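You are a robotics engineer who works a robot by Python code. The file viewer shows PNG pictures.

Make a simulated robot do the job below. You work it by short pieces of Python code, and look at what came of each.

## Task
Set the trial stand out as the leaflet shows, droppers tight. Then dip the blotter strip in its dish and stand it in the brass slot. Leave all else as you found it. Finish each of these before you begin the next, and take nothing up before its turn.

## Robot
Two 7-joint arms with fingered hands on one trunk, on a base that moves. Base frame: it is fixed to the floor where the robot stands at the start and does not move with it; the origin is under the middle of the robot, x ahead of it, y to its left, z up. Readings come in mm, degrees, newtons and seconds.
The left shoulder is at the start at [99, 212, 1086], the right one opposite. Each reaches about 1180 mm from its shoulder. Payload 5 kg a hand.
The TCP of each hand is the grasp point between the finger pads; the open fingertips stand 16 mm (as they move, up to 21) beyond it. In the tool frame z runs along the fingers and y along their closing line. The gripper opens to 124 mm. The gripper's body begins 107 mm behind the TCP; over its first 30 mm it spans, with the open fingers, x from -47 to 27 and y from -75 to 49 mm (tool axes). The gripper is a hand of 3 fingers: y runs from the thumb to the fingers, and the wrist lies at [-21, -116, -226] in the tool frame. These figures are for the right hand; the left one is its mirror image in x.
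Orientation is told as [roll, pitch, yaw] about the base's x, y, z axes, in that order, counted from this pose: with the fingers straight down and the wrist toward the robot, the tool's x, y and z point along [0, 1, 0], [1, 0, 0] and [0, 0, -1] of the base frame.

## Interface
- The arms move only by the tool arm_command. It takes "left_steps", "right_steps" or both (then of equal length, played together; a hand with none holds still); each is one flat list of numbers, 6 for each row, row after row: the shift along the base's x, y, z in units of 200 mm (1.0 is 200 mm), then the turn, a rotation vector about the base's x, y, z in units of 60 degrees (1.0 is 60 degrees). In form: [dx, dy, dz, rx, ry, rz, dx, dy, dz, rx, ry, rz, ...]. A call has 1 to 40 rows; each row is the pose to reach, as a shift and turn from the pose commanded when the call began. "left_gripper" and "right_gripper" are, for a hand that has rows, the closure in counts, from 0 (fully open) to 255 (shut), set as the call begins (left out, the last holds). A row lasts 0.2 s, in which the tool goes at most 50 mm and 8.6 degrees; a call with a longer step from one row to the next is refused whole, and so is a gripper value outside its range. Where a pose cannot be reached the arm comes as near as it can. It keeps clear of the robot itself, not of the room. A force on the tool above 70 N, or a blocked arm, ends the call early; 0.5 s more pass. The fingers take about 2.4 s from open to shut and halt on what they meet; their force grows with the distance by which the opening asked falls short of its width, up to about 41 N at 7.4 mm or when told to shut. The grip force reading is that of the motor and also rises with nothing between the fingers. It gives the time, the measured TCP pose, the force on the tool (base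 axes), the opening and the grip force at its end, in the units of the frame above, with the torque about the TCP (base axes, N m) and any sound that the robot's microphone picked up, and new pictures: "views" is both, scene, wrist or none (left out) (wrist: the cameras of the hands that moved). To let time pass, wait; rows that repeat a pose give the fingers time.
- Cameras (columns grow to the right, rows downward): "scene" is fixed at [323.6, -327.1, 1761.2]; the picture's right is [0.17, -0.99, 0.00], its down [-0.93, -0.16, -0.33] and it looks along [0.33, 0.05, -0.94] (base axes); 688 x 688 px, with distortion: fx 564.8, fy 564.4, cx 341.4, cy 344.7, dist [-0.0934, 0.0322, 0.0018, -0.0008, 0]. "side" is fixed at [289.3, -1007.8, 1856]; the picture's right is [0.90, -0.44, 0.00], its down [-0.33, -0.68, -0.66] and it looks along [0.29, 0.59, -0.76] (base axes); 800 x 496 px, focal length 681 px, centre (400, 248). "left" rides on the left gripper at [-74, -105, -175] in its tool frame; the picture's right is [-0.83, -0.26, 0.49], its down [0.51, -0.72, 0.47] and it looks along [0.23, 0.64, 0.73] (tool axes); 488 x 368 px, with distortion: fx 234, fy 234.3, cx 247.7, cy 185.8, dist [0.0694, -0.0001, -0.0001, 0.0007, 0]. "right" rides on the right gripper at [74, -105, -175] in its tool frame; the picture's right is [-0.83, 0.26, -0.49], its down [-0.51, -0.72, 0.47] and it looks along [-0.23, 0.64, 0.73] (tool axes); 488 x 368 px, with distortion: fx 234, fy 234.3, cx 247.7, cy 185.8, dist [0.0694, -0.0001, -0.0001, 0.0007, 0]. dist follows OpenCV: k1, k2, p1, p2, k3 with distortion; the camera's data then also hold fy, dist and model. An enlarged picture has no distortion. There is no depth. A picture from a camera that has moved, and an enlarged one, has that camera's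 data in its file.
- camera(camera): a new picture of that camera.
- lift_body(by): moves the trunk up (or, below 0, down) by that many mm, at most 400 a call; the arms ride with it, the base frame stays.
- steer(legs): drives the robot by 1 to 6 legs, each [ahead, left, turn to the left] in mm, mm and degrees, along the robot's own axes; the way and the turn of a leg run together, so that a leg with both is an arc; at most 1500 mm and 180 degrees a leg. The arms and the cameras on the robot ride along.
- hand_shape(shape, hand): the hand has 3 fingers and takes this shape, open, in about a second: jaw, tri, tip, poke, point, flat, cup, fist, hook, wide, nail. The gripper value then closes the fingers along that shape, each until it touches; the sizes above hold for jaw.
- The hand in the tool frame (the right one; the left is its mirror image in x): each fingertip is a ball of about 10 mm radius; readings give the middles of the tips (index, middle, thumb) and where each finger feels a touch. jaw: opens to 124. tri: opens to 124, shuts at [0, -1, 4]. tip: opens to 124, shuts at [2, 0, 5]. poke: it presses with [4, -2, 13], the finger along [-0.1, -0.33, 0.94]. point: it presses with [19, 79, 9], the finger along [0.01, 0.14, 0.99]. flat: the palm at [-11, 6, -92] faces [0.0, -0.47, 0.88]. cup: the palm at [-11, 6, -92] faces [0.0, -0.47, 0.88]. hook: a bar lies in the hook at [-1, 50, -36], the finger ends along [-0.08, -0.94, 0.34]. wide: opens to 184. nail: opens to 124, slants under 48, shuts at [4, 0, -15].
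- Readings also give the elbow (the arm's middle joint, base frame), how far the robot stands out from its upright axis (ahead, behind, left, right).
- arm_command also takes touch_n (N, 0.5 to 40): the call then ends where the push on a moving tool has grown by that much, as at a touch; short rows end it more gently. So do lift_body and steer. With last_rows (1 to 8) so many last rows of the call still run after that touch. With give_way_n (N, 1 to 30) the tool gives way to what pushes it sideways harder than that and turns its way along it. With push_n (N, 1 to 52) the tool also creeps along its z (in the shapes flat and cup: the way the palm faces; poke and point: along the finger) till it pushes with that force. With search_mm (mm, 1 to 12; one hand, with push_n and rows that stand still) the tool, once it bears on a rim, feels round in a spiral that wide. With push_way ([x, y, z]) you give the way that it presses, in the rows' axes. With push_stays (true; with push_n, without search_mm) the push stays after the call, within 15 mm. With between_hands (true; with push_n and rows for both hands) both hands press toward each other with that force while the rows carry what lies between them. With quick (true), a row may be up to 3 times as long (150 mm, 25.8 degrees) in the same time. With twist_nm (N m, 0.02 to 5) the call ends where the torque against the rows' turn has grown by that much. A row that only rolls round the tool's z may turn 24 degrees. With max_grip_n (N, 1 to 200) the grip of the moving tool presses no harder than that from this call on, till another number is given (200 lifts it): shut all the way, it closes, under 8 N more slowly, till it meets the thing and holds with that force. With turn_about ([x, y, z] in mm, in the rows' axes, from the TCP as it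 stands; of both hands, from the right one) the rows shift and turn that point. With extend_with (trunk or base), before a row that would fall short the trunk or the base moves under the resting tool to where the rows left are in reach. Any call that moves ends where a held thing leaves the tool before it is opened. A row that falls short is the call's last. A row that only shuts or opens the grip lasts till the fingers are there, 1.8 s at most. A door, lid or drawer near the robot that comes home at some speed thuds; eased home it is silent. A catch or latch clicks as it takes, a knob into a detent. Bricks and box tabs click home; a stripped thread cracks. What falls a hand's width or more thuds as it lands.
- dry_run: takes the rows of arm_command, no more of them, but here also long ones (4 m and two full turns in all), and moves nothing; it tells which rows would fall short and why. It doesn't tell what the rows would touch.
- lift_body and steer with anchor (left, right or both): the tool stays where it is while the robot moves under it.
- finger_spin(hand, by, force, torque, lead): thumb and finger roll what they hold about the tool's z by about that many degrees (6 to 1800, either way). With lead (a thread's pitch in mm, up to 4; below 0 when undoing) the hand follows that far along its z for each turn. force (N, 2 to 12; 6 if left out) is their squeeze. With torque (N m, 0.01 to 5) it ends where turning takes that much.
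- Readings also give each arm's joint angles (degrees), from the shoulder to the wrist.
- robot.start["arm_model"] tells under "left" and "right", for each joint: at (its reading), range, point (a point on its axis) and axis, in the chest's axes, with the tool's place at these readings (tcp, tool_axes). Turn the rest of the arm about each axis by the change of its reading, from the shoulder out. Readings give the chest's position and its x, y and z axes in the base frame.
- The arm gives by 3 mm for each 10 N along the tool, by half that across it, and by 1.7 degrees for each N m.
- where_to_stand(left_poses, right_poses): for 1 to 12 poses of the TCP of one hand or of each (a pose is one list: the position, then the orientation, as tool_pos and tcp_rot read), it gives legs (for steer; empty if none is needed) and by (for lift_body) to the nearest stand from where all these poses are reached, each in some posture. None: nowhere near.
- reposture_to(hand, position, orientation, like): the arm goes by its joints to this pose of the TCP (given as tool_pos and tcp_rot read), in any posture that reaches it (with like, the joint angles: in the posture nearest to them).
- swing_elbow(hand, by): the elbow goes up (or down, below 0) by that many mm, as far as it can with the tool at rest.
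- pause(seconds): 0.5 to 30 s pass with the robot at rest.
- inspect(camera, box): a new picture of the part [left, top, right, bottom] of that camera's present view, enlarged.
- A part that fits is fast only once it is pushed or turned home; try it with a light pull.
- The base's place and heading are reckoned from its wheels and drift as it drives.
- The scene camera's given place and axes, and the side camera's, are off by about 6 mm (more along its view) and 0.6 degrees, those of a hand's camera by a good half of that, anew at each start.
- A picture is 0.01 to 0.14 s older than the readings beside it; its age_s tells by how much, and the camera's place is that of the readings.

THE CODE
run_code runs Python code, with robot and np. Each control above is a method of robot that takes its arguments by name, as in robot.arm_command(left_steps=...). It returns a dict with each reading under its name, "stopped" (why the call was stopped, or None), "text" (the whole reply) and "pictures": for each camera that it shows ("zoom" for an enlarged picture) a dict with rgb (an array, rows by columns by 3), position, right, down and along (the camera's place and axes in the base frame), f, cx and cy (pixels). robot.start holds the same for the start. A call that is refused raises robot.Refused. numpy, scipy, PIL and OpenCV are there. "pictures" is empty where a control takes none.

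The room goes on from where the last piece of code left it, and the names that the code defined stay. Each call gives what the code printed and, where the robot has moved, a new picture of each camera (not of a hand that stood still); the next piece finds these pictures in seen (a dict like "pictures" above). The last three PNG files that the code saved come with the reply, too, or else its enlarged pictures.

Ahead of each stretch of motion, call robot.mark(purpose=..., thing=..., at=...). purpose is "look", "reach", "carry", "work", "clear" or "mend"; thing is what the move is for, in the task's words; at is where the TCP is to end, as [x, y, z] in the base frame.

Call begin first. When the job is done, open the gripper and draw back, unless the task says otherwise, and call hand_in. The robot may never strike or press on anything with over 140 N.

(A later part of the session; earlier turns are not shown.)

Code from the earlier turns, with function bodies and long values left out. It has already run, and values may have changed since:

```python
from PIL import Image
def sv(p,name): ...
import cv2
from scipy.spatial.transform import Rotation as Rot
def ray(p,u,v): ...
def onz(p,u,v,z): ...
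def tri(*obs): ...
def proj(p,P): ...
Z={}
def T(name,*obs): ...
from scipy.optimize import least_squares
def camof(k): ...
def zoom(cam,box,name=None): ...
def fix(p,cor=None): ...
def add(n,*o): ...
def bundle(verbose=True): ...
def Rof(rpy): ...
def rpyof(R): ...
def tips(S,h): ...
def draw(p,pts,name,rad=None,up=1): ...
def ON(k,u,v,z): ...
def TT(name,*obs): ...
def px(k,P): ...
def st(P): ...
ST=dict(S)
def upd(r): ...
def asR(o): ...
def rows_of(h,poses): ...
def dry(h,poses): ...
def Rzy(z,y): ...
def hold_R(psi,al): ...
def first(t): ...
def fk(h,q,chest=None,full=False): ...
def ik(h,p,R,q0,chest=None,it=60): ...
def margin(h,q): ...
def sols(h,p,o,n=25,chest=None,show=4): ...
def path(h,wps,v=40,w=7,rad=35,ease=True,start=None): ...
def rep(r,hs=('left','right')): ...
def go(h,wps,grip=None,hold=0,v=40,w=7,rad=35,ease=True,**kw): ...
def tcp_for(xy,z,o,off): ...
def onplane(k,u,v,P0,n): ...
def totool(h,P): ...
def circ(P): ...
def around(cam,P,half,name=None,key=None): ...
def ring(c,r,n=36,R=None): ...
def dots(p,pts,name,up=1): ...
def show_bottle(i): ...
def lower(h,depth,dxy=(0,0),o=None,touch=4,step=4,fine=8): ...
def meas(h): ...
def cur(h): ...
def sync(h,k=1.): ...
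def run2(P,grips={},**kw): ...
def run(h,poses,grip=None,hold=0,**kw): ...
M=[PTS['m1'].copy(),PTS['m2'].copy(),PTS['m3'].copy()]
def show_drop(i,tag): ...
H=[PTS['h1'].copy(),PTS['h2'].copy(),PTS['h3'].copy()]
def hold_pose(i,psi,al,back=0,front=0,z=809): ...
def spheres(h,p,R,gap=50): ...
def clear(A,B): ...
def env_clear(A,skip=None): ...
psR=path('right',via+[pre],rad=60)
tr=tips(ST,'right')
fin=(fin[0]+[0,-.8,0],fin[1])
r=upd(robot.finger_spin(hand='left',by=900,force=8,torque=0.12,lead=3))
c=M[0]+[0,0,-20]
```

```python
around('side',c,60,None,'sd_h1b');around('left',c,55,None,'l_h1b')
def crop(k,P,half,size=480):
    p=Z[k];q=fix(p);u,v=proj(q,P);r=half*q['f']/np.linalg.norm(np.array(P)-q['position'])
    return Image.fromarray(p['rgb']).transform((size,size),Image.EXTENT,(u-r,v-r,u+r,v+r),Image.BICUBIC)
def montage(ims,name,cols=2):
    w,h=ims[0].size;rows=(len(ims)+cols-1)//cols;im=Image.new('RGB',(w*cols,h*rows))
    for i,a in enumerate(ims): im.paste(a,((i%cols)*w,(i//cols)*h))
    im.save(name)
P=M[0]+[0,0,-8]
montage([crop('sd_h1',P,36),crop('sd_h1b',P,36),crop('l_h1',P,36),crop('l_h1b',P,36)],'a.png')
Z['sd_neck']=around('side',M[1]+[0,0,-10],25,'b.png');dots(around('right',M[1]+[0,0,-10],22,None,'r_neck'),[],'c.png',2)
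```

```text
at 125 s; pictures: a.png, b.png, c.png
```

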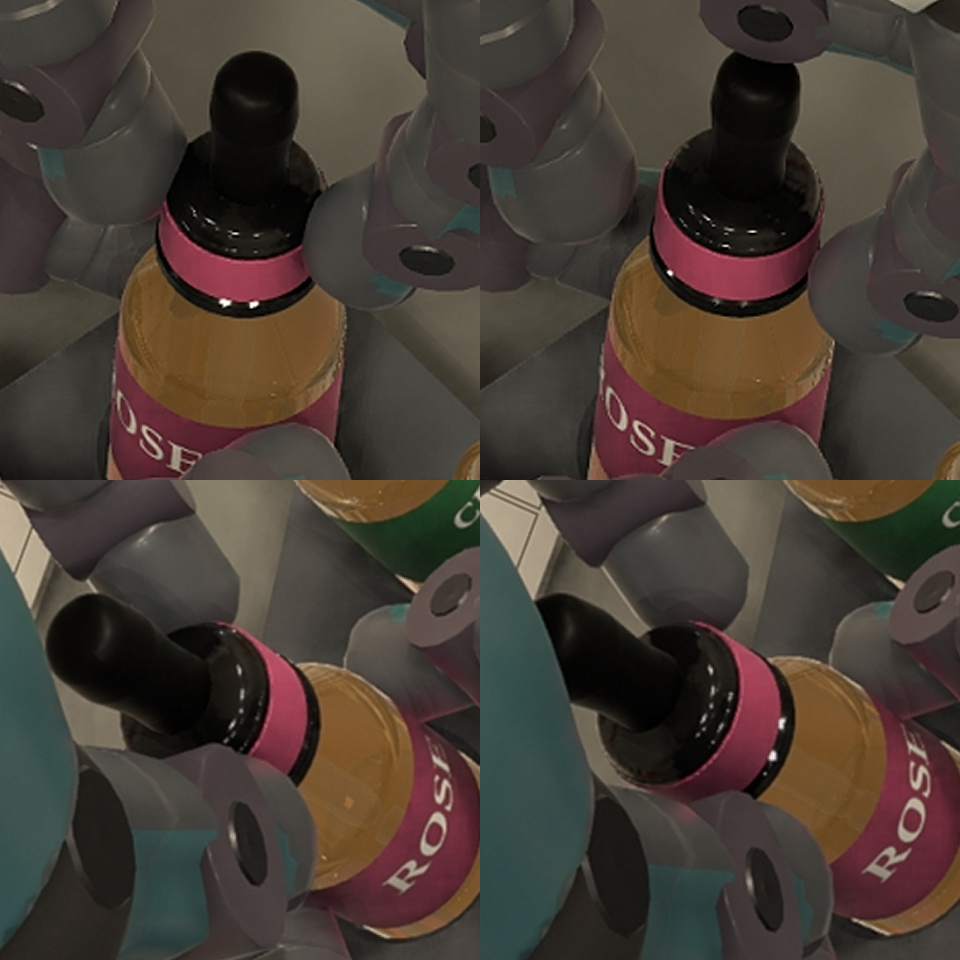

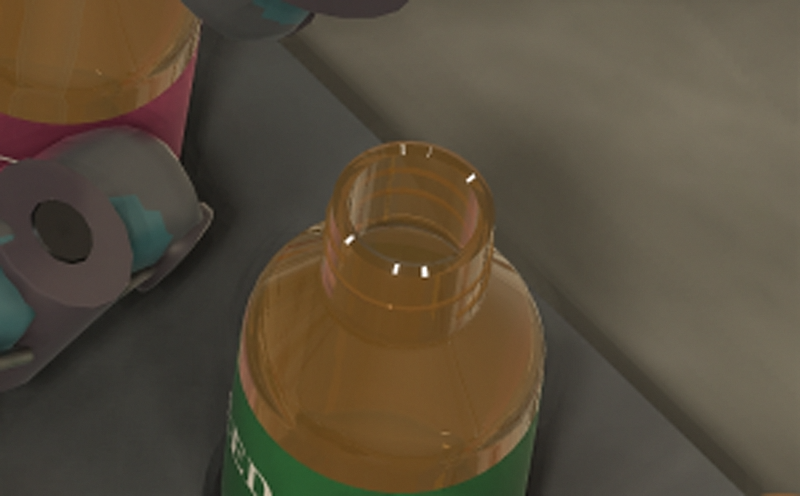

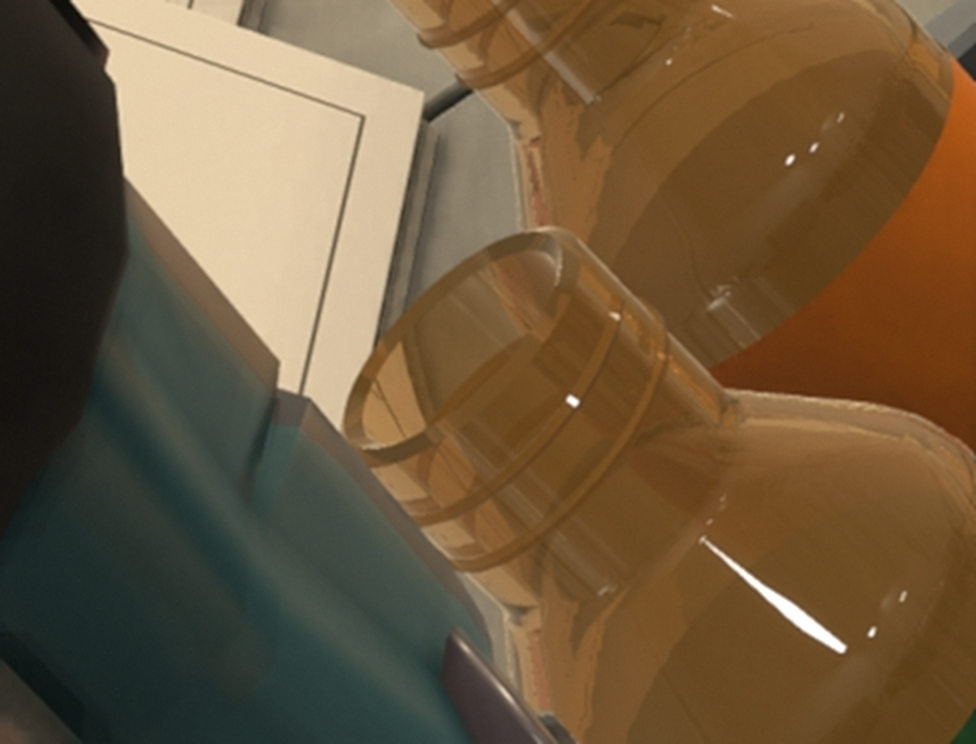

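```python
def colmask(p,col):
    hsv=cv2.cvtColor(cv2.GaussianBlur(p['rgb'],(0,0),1),cv2.COLOR_RGB2HSV).astype(int);h,s,v=hsv[...,0],hsv[...,1],hsv[...,2]
    if col=='pink': return ((h>160)|(h<3))&(s>100)&(v>45)
    if col=='green': return (h>45)&(h<80)&(s>110)&(v>35)
    if col=='orange': return (h>5)&(h<13)&(s>190)&(v>70)
def edgepts(k,col):
    m=colmask(Z[k],col).astype(np.uint8);m=cv2.morphologyEx(m,cv2.MORPH_OPEN,np.ones((3,3)))
    cs,_=cv2.findContours(m,cv2.RETR_EXTERNAL,cv2.CHAIN_APPROX_NONE)
    return np.vstack([c[:,0] for c in cs if len(c)>30]).astype(float)
def rays(k,uv):
    p=fix(Z[k]);d=p['along']+np.outer((uv[:,0]-p['cx'])/p['f'],p['right'])+np.outer((uv[:,1]-p['cy'])/p['f'],p['down']);return p['position'],d
def fitring(keys,col,c0,r,tol=(3,2,1.2,.8),span=65,show=None):
    c=np.array(c0,float);E=[(k,)+rays(k,edgepts(k,col)) for k in keys]
    def rr(c,o,d):
        X=o+d*((c[2]-o[2])/d[:,2])[:,None];w=X[:,:2]-c[:2];n=np.linalg.norm(w,axis=1)
        t=(o-c)[:2];t=t/np.linalg.norm(t);return n-r,(w@t)/n
    for t in tol:
        sel=[]
        for k,o,d in E:
            e,cs=rr(c,o,d);s=(abs(e)<t)&(cs>np.cos(np.radians(span)));sel.append((o,d[s]))
        s=least_squares(lambda c:np.r_[np.concatenate([rr(c,o,d)[0] for o,d in sel]),(c-c0)*.02],c,loss='soft_l1',f_scale=.3);c=s.x
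    return c,[len(d) for o,d in sel],round(float(np.std(s.fun)),2)
for ks in (['sd_h1','l_h1'],['sd_h1b','l_h1b']):
    lab=fitring(ks,'pink',[686.5,-396.5,817],16.9);b0=fitring(ks,'pink',[687,-396.5,845],12.5);b1=fitring(ks,'pink',[687,-396.5,853],12.5)
    print(ks,lab,b0,b1)
    for j,k in enumerate(ks): dots(Z[k],ring(lab[0],16.9)+ring(b0[0],12.5)+ring(b1[0],12.5),'ab'[j]+'.png',1+j)
print(fitring(['sd_h1b','l_h1b'],'green',[698.8,-456.4,817],16.9))
```

```text
['sd_h1', 'l_h1'] (array([ 687.3, -395.6,  816.5]), [120, 113], 0.24) (array([ 687.1, -395.8,  844.1]), [102, 57], 0.2) (array([ 688.1, -395.3,  853.6]), [92, 56], 0.26)
['sd_h1b', 'l_h1b'] (array([ 683.8, -398.5,  820.7]), [74, 56], 0.44) (array([ 688.8, -396.9,  844.4]), [105, 82], 0.34) (array([ 685.9, -397. ,  856. ]), [35, 33], 0.43)
(array([ 698.6, -455.9,  818.3]), [33, 75], 0.32)
at 125 s; pictures: a.png, b.png
```

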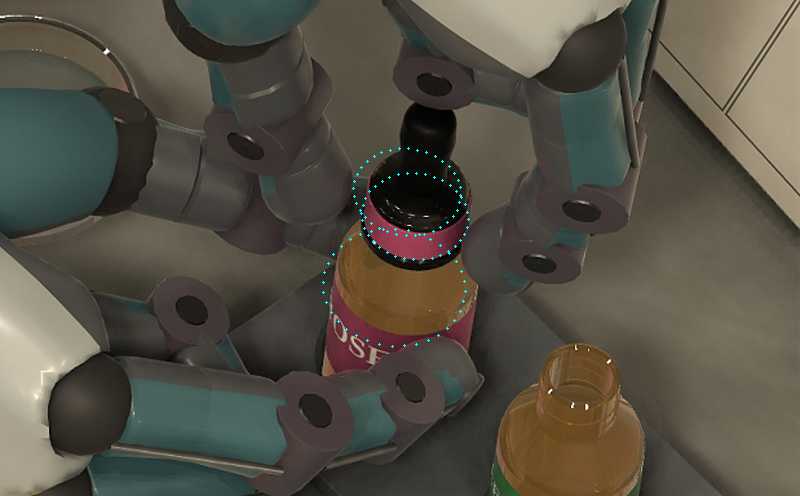

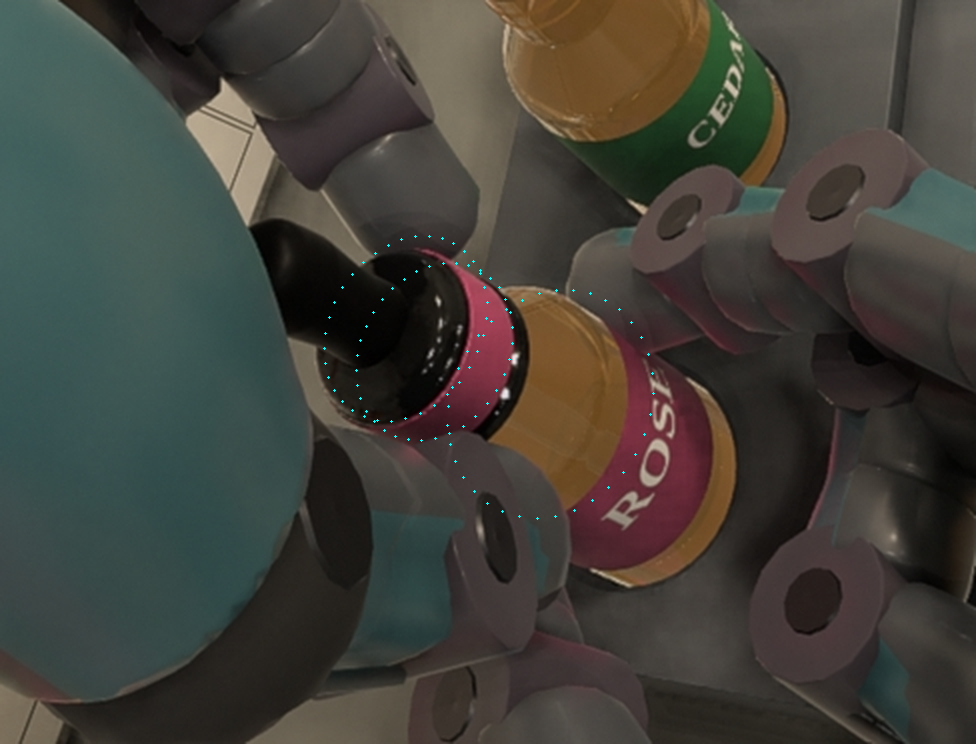

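```python
ks=['sd_h1b','l_h1b']
lab=fitring(ks,'pink',[688,-396.3,818.5],16.9,tol=(2,1.2,.8,.8));b0=fitring(ks,'pink',[689,-396.5,844.4],12.5,tol=(1.5,1,.8));b1=fitring(ks,'pink',[690,-396.5,853.5],12.5,tol=(1.5,1,.8))
print(lab,b0,b1)
for j,k in enumerate(ks): dots(Z[k],ring(lab[0],16.9)+ring(b0[0],12.5)+ring(b1[0],12.5),'ab'[j]+'.png',1+j)
print(fitring(['sd_h1','l_h1'],'green',[698.8,-456.4,817],16.9))
print('rack',fitring(['sd_d2','l_d2'],'pink',[763,-70.4,833.5],12.5,tol=(1.5,1,.8)),fitring(['sd_d2','l_d2'],'pink',[763,-70.4,843],12.5,tol=(1.5,1,.8)))
```

```text
(array([ 688.6, -396. ,  818.1]), [152, 83], 0.37) (array([ 688.9, -396.8,  844.4]), [105, 83], 0.34) (array([ 690.5, -395.3,  852.8]), [105, 99], 0.19)
(array([ 698.4, -455. ,  819.6]), [28, 75], 0.25)
rack (array([763.5, -70.7, 833.3]), [128, 70], 0.23) (array([764.1, -69. , 842.2]), [125, 46], 0.25)
at 125 s; pictures: a.png, b.png
```

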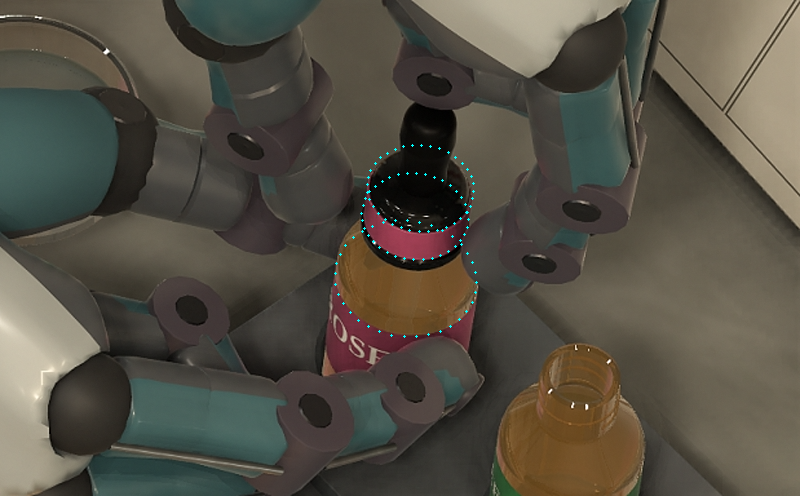

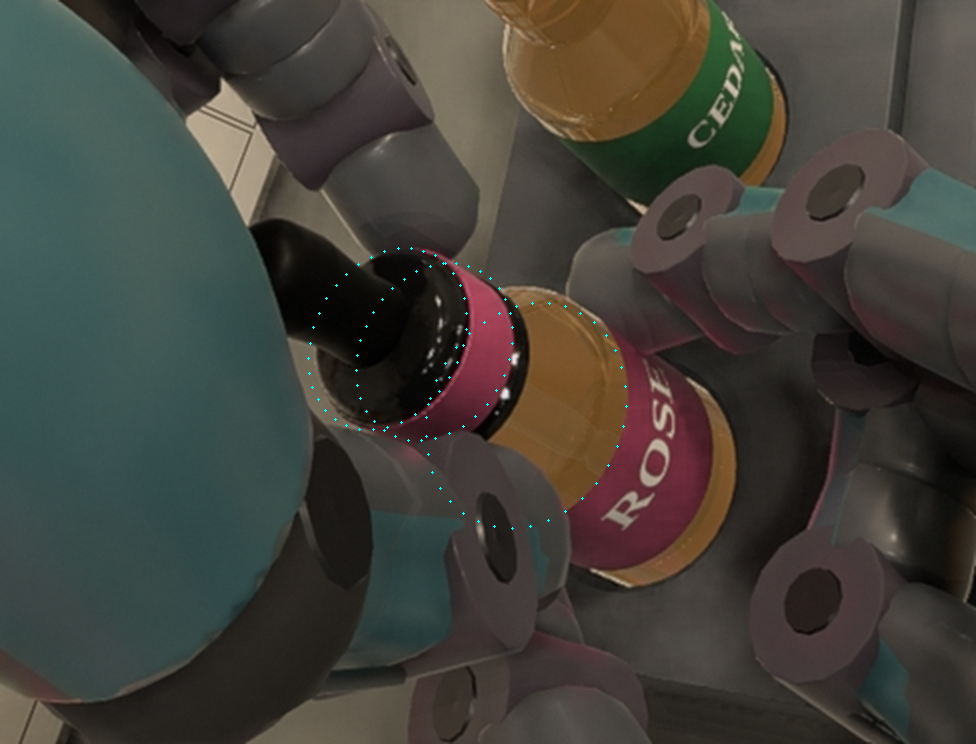

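```python
p,R=cur('left')
t=tcp_for([688.6,-396.3],854.5,R,np.array([-1.0,-.7,0]))
r=run('left',[(t,R)])
r=upd(robot.finger_spin(hand='left',by=480,force=8,torque=0.12,lead=1.0));rep(r);sync('left',1)
def collar(i,col,tag,c0=None,show=True):
    c=M[i]+[0,0,-20];ks=['sd_'+tag,'l_'+tag]
    around('side',c,60,None,ks[0]);around('left',c,55,None,ks[1])
    P=M[i]+[0,0,-8]
    if show: montage([crop(ks[0],P,36),crop(ks[1],P,36)],'a.png')
    return ks
ks=collar(0,'pink','h1c')
lab=fitring(ks,'pink',lab[0],16.9,tol=(2,1.2,.8,.8));b0=fitring(ks,'pink',b0[0]-[0,0,.7],12.5,tol=(2,1.5,1,.8));b1=fitring(ks,'pink',b1[0]-[0,0,.7],12.5,tol=(2,1.5,1,.8))
print(lab,b0,b1)
for j,k in enumerate(ks): dots(Z[k],ring(lab[0],16.9)+ring(b0[0],12.5)+ring(b1[0],12.5),'bc'[j]+'.png',1+j)
```

```text
t 125.6 stopped: None
left [689.3, -395.8, 855.5] [0.2, -0.3, -45.4] F [0.8, 0.3, 0.0] T [-0.02, 0.02, 0.01] gap 30.3 gf 0.1 
   tips [[-1.4, 24.3, 5.1], [13.2, -4.0, -55.7], [-0.4, -25.2, 2.5]] q [128.0, -4.1, -93.1, 84.3, 63.8, -61.1, 51.0]
  > right_touch: [[1.8, 13.5, 5.1], -, [1.6, -18.4, 2.5]]
  > left joints allow a turn about the tool's z of: [100.0, -80.0]
   est left [ 689.7 -396.   854.8]
t 154.3 stopped: None
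left [689.9, -396.2, 852.9] [0.2, -0.3, -45.4] F [-0.2, -0.4, -0.2] T [0.01, 0.01, -0.04] gap 31.3 gf 0.0 
   tips [[-3.0, 22.6, 5.5], [12.1, -3.2, -61.4], [-0.4, -25.2, 2.5]] q [127.8, -4.2, -93.2, 84.2, 63.7, -61.1, 51.0]
right [682.3, -396.3, 810.0] [70.0, 0.2, -100.3] F [-1.2, 0.4, 1.5] T [0.03, 0.01, 0.05] gap 26.2 gf 16.1 
   tips [[1.8, 20.2, 4.3], [-12.8, -3.2, -70.8], [0.0, -25.4, 2.8]] q [54.8, 55.4, -40.7, 131.1, -21.7, -106.8, 163.2]
  > left_mean force: [0.0, 0.16, 0.12]
  > right_mean force: [-0.38, 0.32, 1.68]
  > right_touch: [[1.8, 14.1, 4.5], -, [1.0, -18.0, 3.4]]
  > fingers rolled: 478.0
  > strokes: 13
(array([ 689.3, -395.4,  817. ]), [94, 82], 0.4) (array([ 691.6, -394.4,  840.6]), [101, 56], 0.4) (array([ 692.4, -394.3,  851.4]), [103, 92], 0.28)
at 154 s; pictures: scene, side, a.png, b.png, c.png
```

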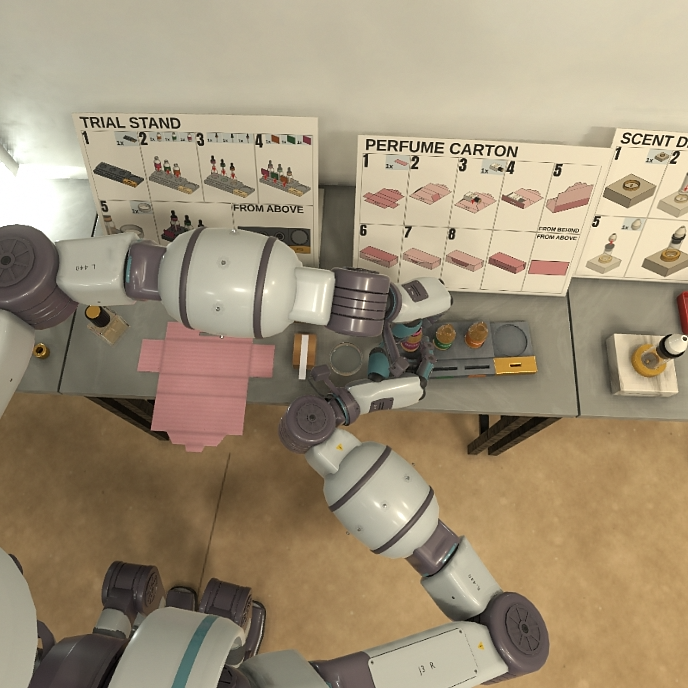

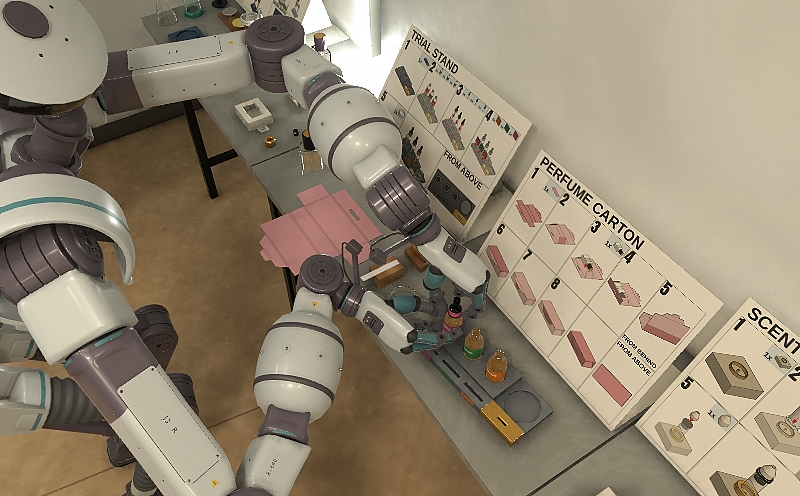

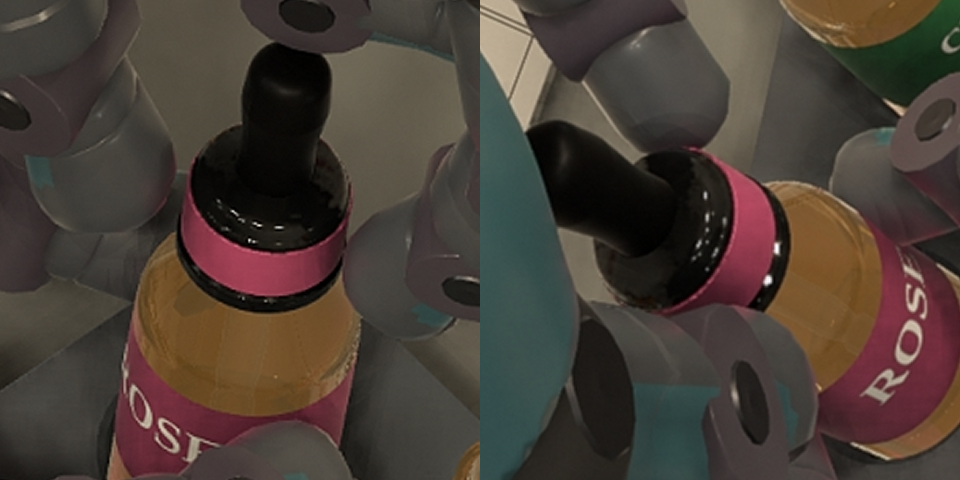

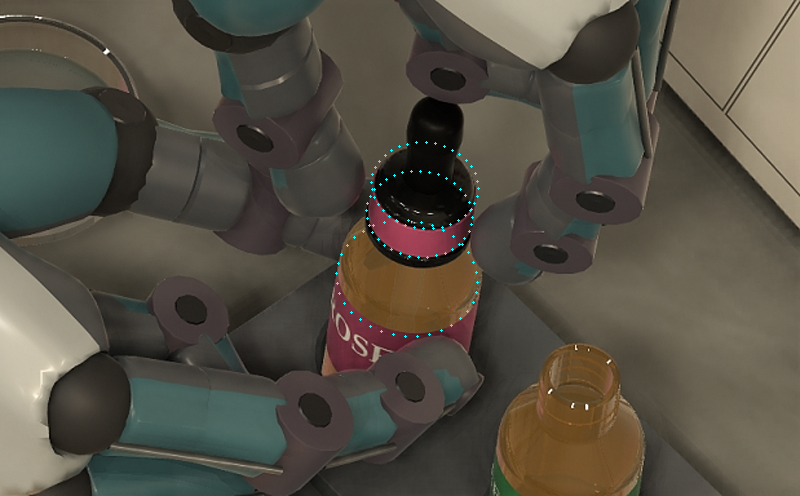

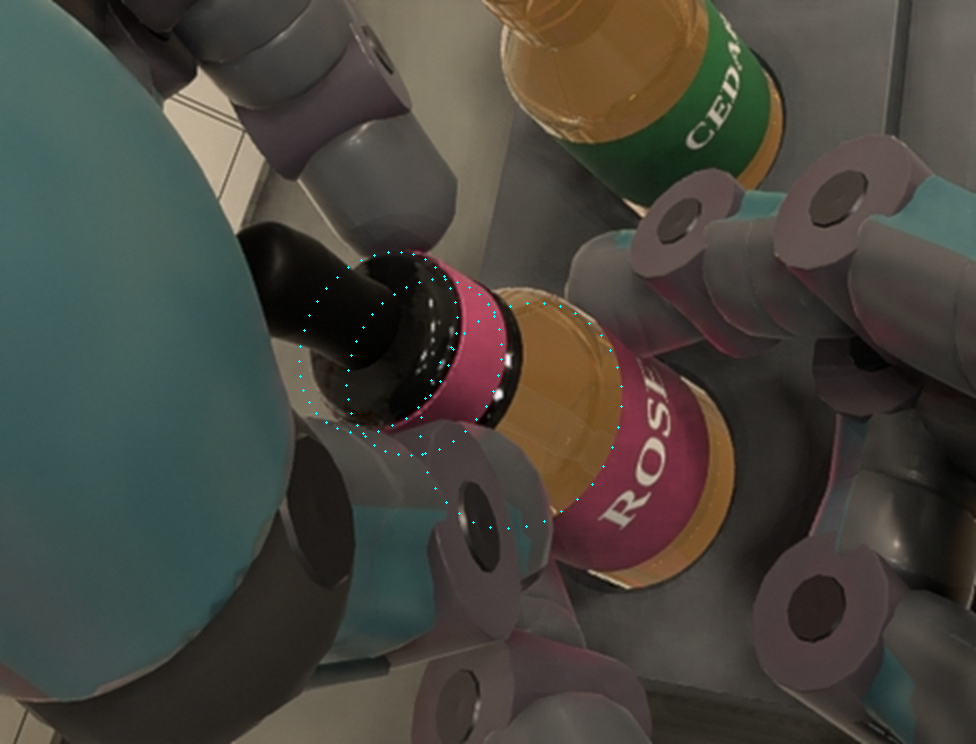

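```python
p,R=cur('left')
robot.mark(purpose='work',thing='pink dropper',at=[687.3,-396.5,852.5])
t=tcp_for([691.5,-395.0],852.6,R,np.array([-1.0,-.5,0]))
r=run('left',[(t,R)],grip=255,max_grip_n=16,hold=3)
t2=tcp_for([686.6,-396.8],852.0,R,np.array([-1.0,-.5,0]))
r=run('left',[((t+t2)/2,R),(t2,R)],hold=2)
print('right',ST['right_wrist_force'],ST['right_torque'])
ks=collar(0,'pink','h1d')
```

```text
t 155.7 stopped: None
left [691.6, -395.8, 852.1] [0.2, -0.3, -45.4] F [-0.8, -0.7, -0.2] T [-0.01, 0.02, 0.01] gap 17.9 gf 15.9 
   tips [[-2.3, 16.4, 5.7], [12.8, -4.6, -65.1], [0.0, -19.4, 3.0]] q [127.7, -4.0, -93.1, 84.2, 63.7, -61.0, 50.8]
  > left_mean force: [-0.75, -0.41, 0.32]
  > left_touch: [[-2.0, 10.4, 4.3], -, [-1.4, -12.4, 3.3]]
  > right_mean force: [0.58, 1.12, 2.16]
  > right_touch: [[2.6, 14.6, 5.2], -, [-0.5, -17.6, 2.6]]
  > left joints allow a turn about the tool's z of: [100.0, -80.0]
   est left [ 692.3 -395.   852.5]
t 156.7 stopped: None
left [688.8, -395.0, 850.7] [0.3, -0.4, -45.3] F [1.8, 0.3, 0.0] T [-0.05, -0.03, 0.04] gap 18.1 gf 15.9 
   tips [[-1.8, 18.4, 4.9], [11.6, -3.0, -71.6], [0.0, -19.4, 3.0]] q [127.7, -4.0, -93.1, 84.7, 63.3, -61.2, 51.4]
  > left_mean force: [2.04, -0.23, 0.04]
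  > left_touch: [[-2.2, 10.7, 5.6], -, [0.0, -12.0, 3.3]]
  > right_mean force: [-2.2, 0.91, 1.56]
  > right_touch: [[2.1, 14.3, 5.1], -, [0.4, -18.7, 3.2]]
  > left joints allow a turn about the tool's z of: [100.0, -80.0]
   est left [ 688.  -396.   851.6]
right [-1.9, 0.2, 1.5] [0.09, -0.02, -0.02]
at 157 s; pictures: scene, left, side, a.png
```

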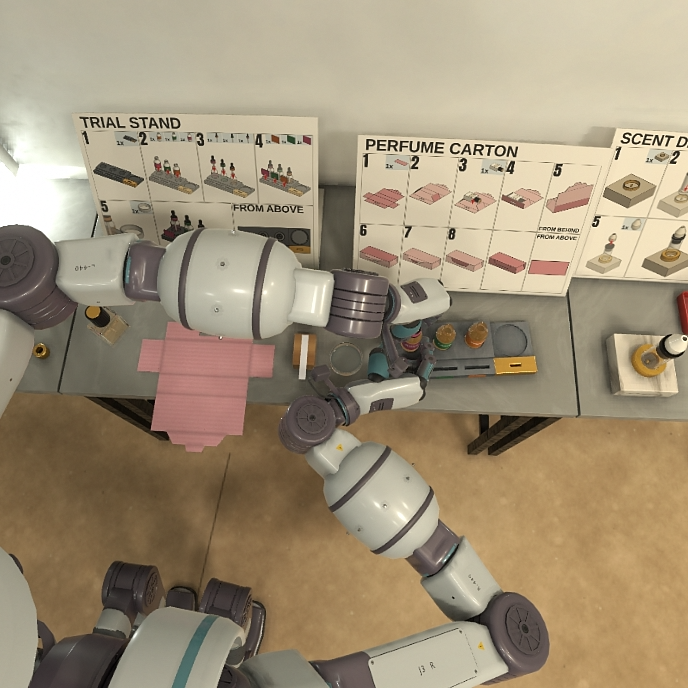

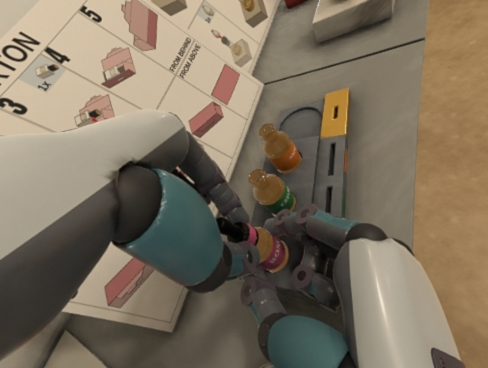

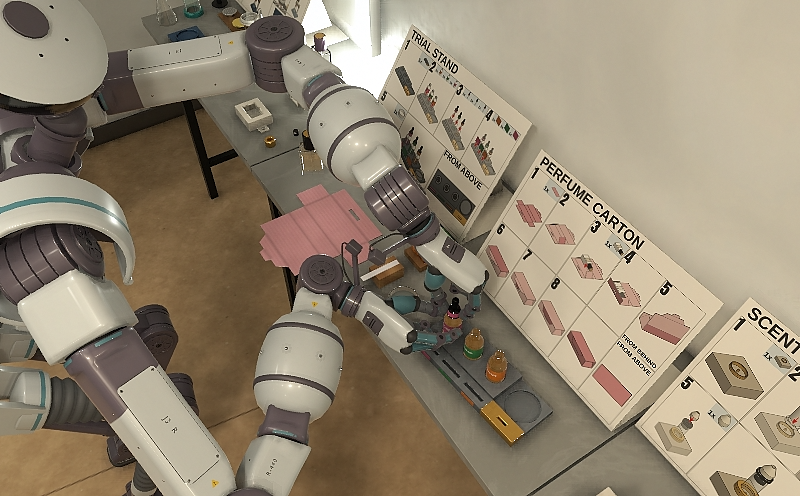

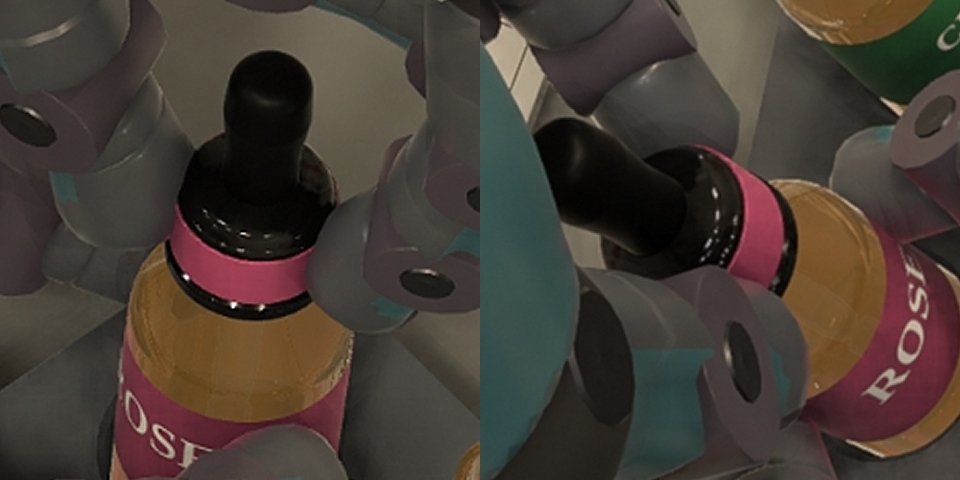

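```python
def turn_poses(h,angs,off=(-1,-1,0),dz=0):
    p,R=cur(h);c=p+R@np.array(off,float);out=[]
    for a in angs:
        Q=Rot.from_euler('z',-a,degrees=True).as_matrix();out.append((c+Q@(p-c)+[0,0,-dz*a/360],Q@R))
    return out
ps=turn_poses('left',np.arange(3,40,3))
Rs=spheres('right',*cur('right'),28)
print(np.array([clear(spheres('left',p,R,20),Rs) for p,R in ps]),first(dry('left',ps)['text']))
r=run('left',ps,twist_nm=0.15)
print('right',ST['right_wrist_force'],ST['right_torque'],ST.get('right_touch'))
ks=collar(0,'pink','h1e')
```

```text
[16.2 16.  15.8 15.7 15.6 15.5 15.4 15.3 15.3 15.3 15.3 15.4 15.6] every row is in reach
t 160.3 stopped: stopped in row 11 (left hand): the torque grew by the amount asked; the commanded pose is now the measured one
left [687.9, -395.8, 852.0] [0.4, -0.3, -75.1] F [-0.3, -0.9, 0.6] T [0.02, -0.03, 0.15] gap 16.3 gf 15.6 
   tips [[-1.8, 18.4, 4.9], [11.6, -3.0, -71.6], [-2.4, -19.3, 2.7]] q [124.4, -2.7, -88.9, 78.7, 83.0, -53.7, 7.7]
  > left_touch: [[-2.5, 10.9, 4.4], -, [0.2, -11.4, 2.6]]
  > right_touch: [[2.0, 14.4, 5.2], -, [-0.4, -17.3, 2.7]]
  > left joints allow a turn about the tool's z of: [70.0, -110.0]
  > stopped in row 11 (left hand): the torque grew by the amount asked; the commanded pose is now the measured one
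   est left [ 687.9 -395.8  852. ]
right [-1.2, 0.6, -0.3] [0.02, -0.02, -0.15] [[2.0, 14.4, 5.2], None, [-0.4, -17.3, 2.7]]
at 160 s; pictures: scene, left, side, a.png
```

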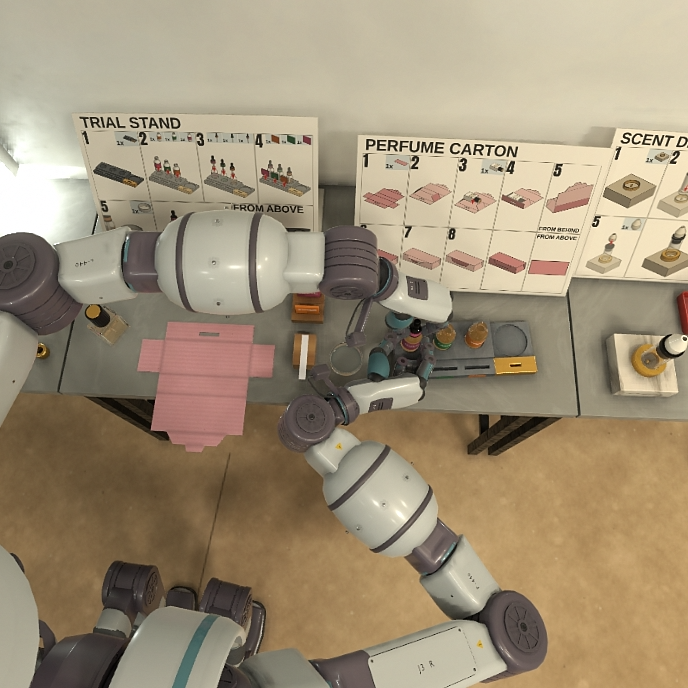

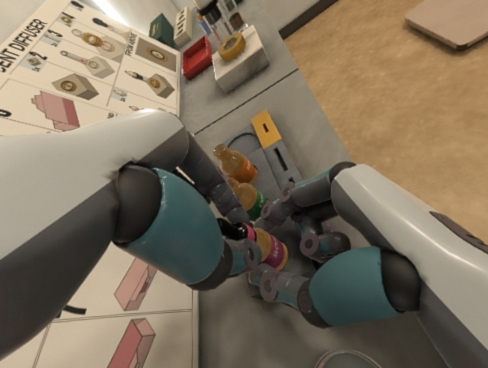

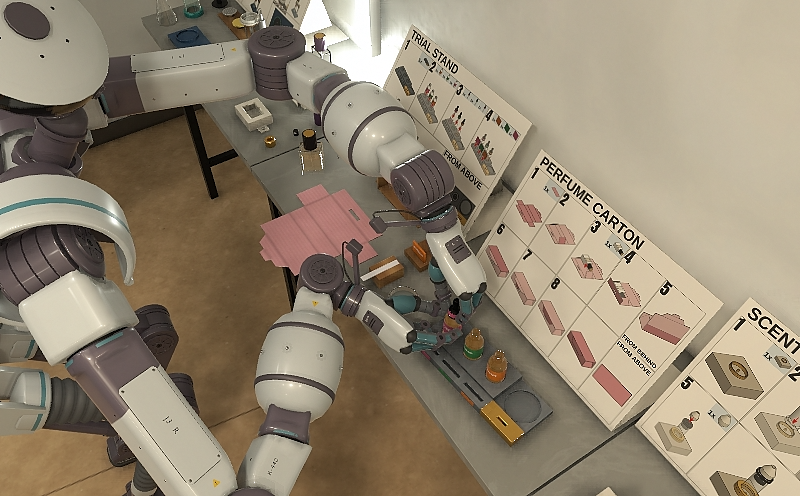

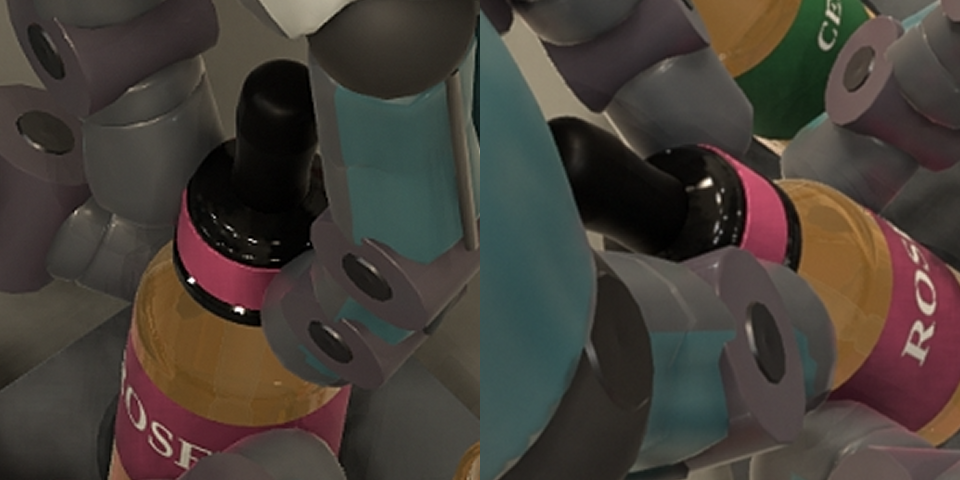

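```python
ps=turn_poses('left',np.arange(2,25,2))
print(np.array([clear(spheres('left',p,R,20),Rs) for p,R in ps]),first(dry('left',ps)['text']))
r=run('left',ps,twist_nm=0.1)
print('right',ST['right_wrist_force'],ST['right_torque'],ST.get('right_touch'),ST['right_fingertips'])
ks=collar(0,'pink','h1f')
montage([crop('sd_h1e',M[0]-[0,0,15],40),crop('sd_h1f',M[0]-[0,0,15],40),crop('l_h1e',M[0]-[0,0,25],40),crop('l_h1f',M[0]-[0,0,25],40)],'a.png')
around('scene',H[1],130,'b.png');
```

```text
[15.4 15.5 15.5 15.6 15.7 15.8 16.  16.1 16.3 16.5 16.7 16.9] every row is in reach
t 163.0 stopped: None
left [685.1, -395.9, 852.2] [0.6, -0.5, -99.2] F [-4.7, 1.9, 1.3] T [0.03, 0.0, 0.04] gap 16.0 gf 15.8 
   tips [[-3.8, 12.6, 3.6], [11.4, -4.2, -71.4], [-0.5, -16.9, 1.2]] q [122.0, -5.3, -85.6, 69.6, 101.2, -59.1, -29.1]
  > left_touch: [[2.2, 8.2, 4.7], -, [5.5, -9.4, 2.0]]
  > right_touch: [[2.3, 15.2, 5.7], -, [1.9, -17.5, 2.7]]
  > left joints allow a turn about the tool's z of: [50.0, -130.0]
   est left [ 687.5 -396.2  852. ]
right [6.9, -1.8, 2.7] [0.1, -0.03, -0.1] [[2.3, 15.2, 5.7], None, [1.9, -17.5, 2.7]] [[1.8, 21.2, 4.8], [-12.8, -3.2, -70.8], [0.5, -26.2, 3.7]]
at 163 s; pictures: scene, left, side, a.png, b.png
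```

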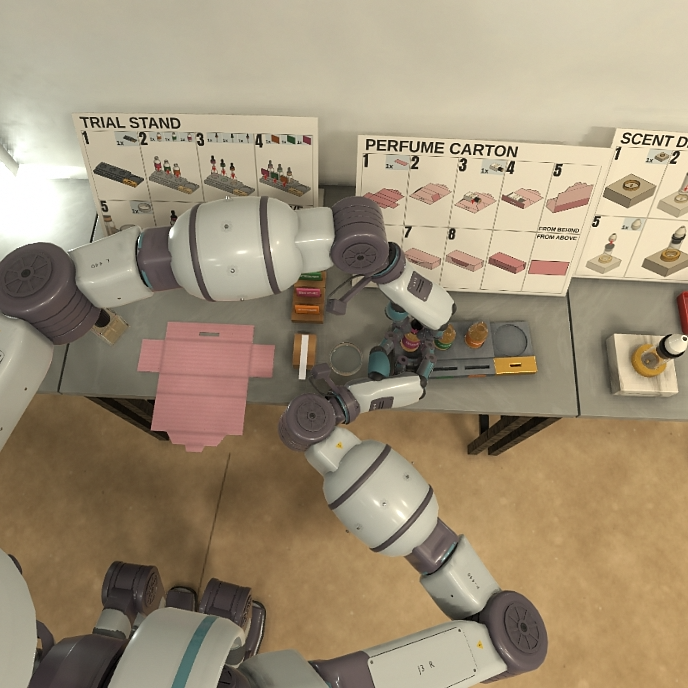

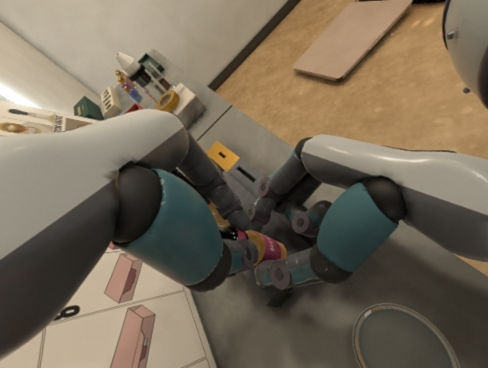

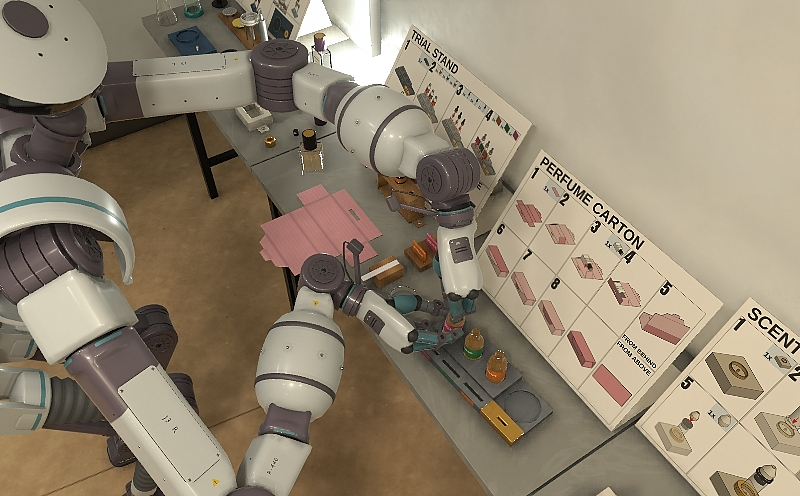

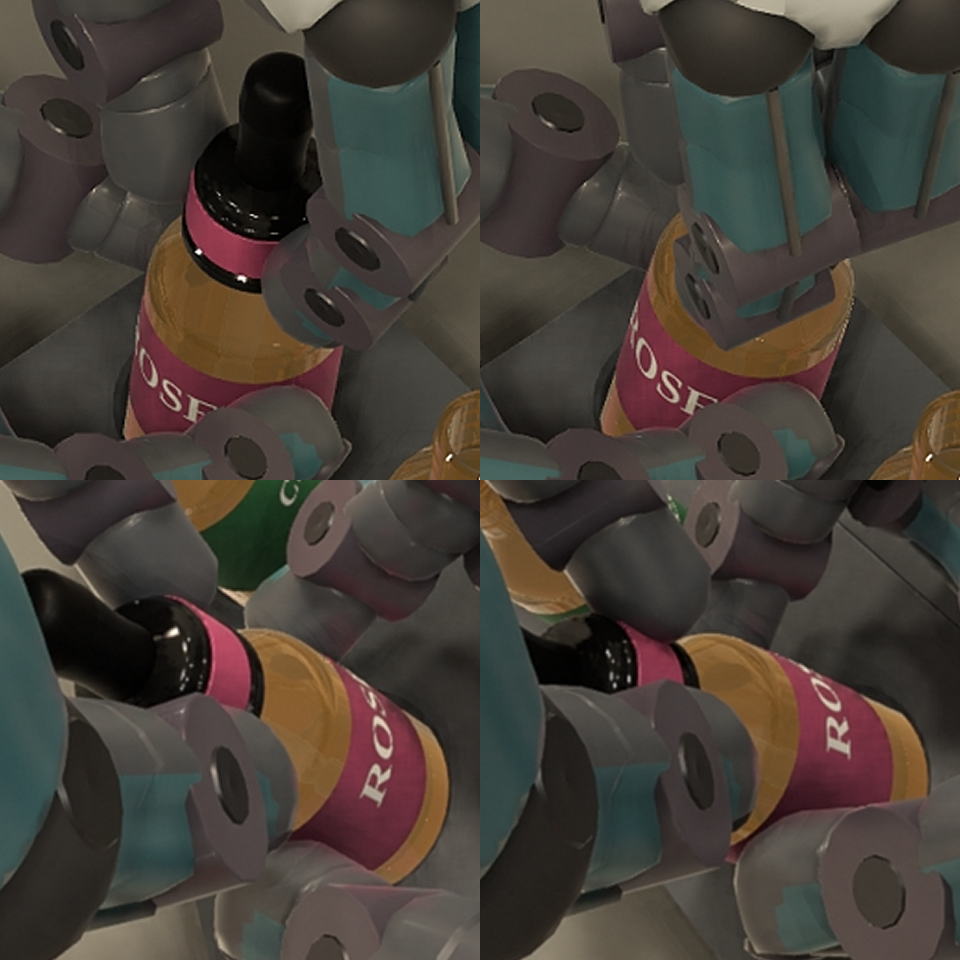

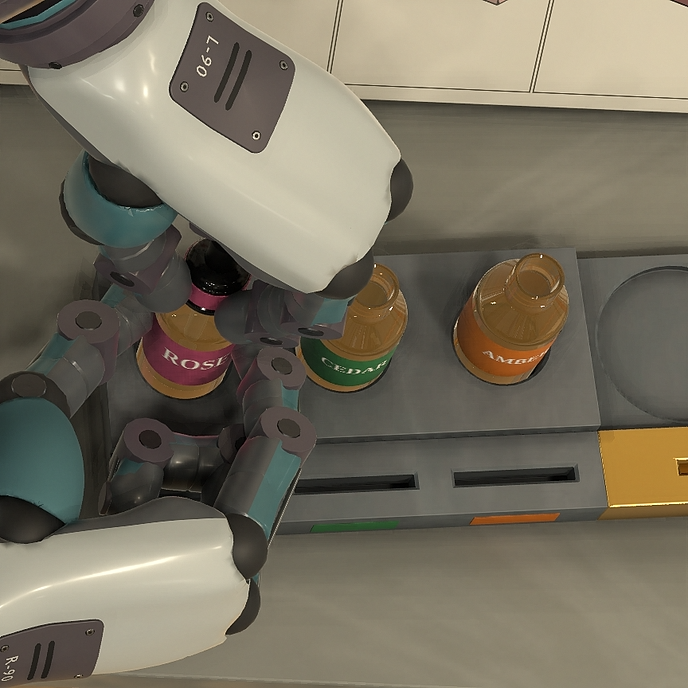

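```python
robot.mark(purpose='mend',thing='pink dropper',at=[687.5,-396.3,852])
r=run2({'left':[cur('left')],'right':[cur('right')]},{'left':178,'right':176})
o=[0,0,-35]
t=tcp_for([686.3,-397.0],852.0,o,np.array([-1.0,-.8,0]))
ps=path('left',[(t,o)],w=8)
print(np.array([clear(spheres('left',p,R,36),Rs) for p,R in ps]),first(dry('left',ps)['text']))
r=run('left',ps)
ks=collar(0,'pink','h1g')
lab=fitring(ks,'pink',[686.3,-397,817.3],16.9,tol=(2,1.2,.8,.8));b0=fitring(ks,'pink',[686.3,-397,843],12.5,tol=(2,1.5,1,.8));b1=fitring(ks,'pink',[686.3,-397,852],12.5,tol=(2,1.5,1,.8))
print(lab,b0,b1)
for j,k in enumerate(ks): dots(Z[k],ring(lab[0],16.9)+ring(b0[0],12.5)+ring(b1[0],12.5),'bc'[j]+'.png',1+j)
```

```text
t 165.5 stopped: None
left [683.2, -396.4, 852.1] [0.6, -0.5, -99.2] F [-0.9, 0.0, 0.3] T [0.0, 0.03, 0.0] gap 35.7 gf 0.1 
   tips [[-0.2, 28.5, 4.8], [13.4, -5.0, -57.3], [0.7, -29.8, 3.7]] q [122.0, -5.1, -85.6, 70.0, 101.0, -59.0, -28.9]
right [683.9, -396.6, 810.1] [70.0, 0.7, -100.9] F [0.6, 0.5, -0.4] T [-0.01, 0.01, 0.01] gap 39.0 gf 0.1 
   tips [[0.7, 28.7, 5.4], [-13.4, -5.2, -57.6], [0.9, -29.9, 2.3]] q [55.1, 54.8, -40.5, 130.7, -21.8, -107.2, 163.1]
  > left_mean force: [-1.28, 1.0, -0.01]
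  > right_mean force: [0.54, -0.1, 0.03]
  > left joints allow a turn about the tool's z of: [50.0, -130.0]
  > right joints allow a turn about the tool's z of: [90.0, -180.0]
   est left [ 686.2 -396.3  852. ]
   est right [ 682.6 -396.7  810. ]
[14.9 14.  12.6 11.7 11.4 11.7 12.6 14.  14.9 15.4] every row is in reach
t 167.8 stopped: None
left [687.7, -398.8, 851.7] [-0.4, -0.1, -35.3] F [-0.1, -0.1, -0.6] T [0.04, 0.0, 0.0] gap 35.7 gf 0.1 
   tips [[-0.2, 28.5, 4.8], [13.4, -5.0, -57.3], [0.7, -29.8, 3.7]] q [126.7, -5.6, -92.1, 84.5, 58.8, -67.6, 61.9]
  > left joints allow a turn about the tool's z of: [110.0, -70.0]
   est left [ 687.6 -397.3  851.9]
(array([ 684. , -397.2,  819.2]), [62, 93], 0.28) (array([ 685.1, -398.4,  844.9]), [101, 38], 0.28) (array([ 685.4, -396.2,  852.5]), [85, 107], 0.32)
at 168 s; pictures: scene, right, left, side, a.png, b.png, c.png
```

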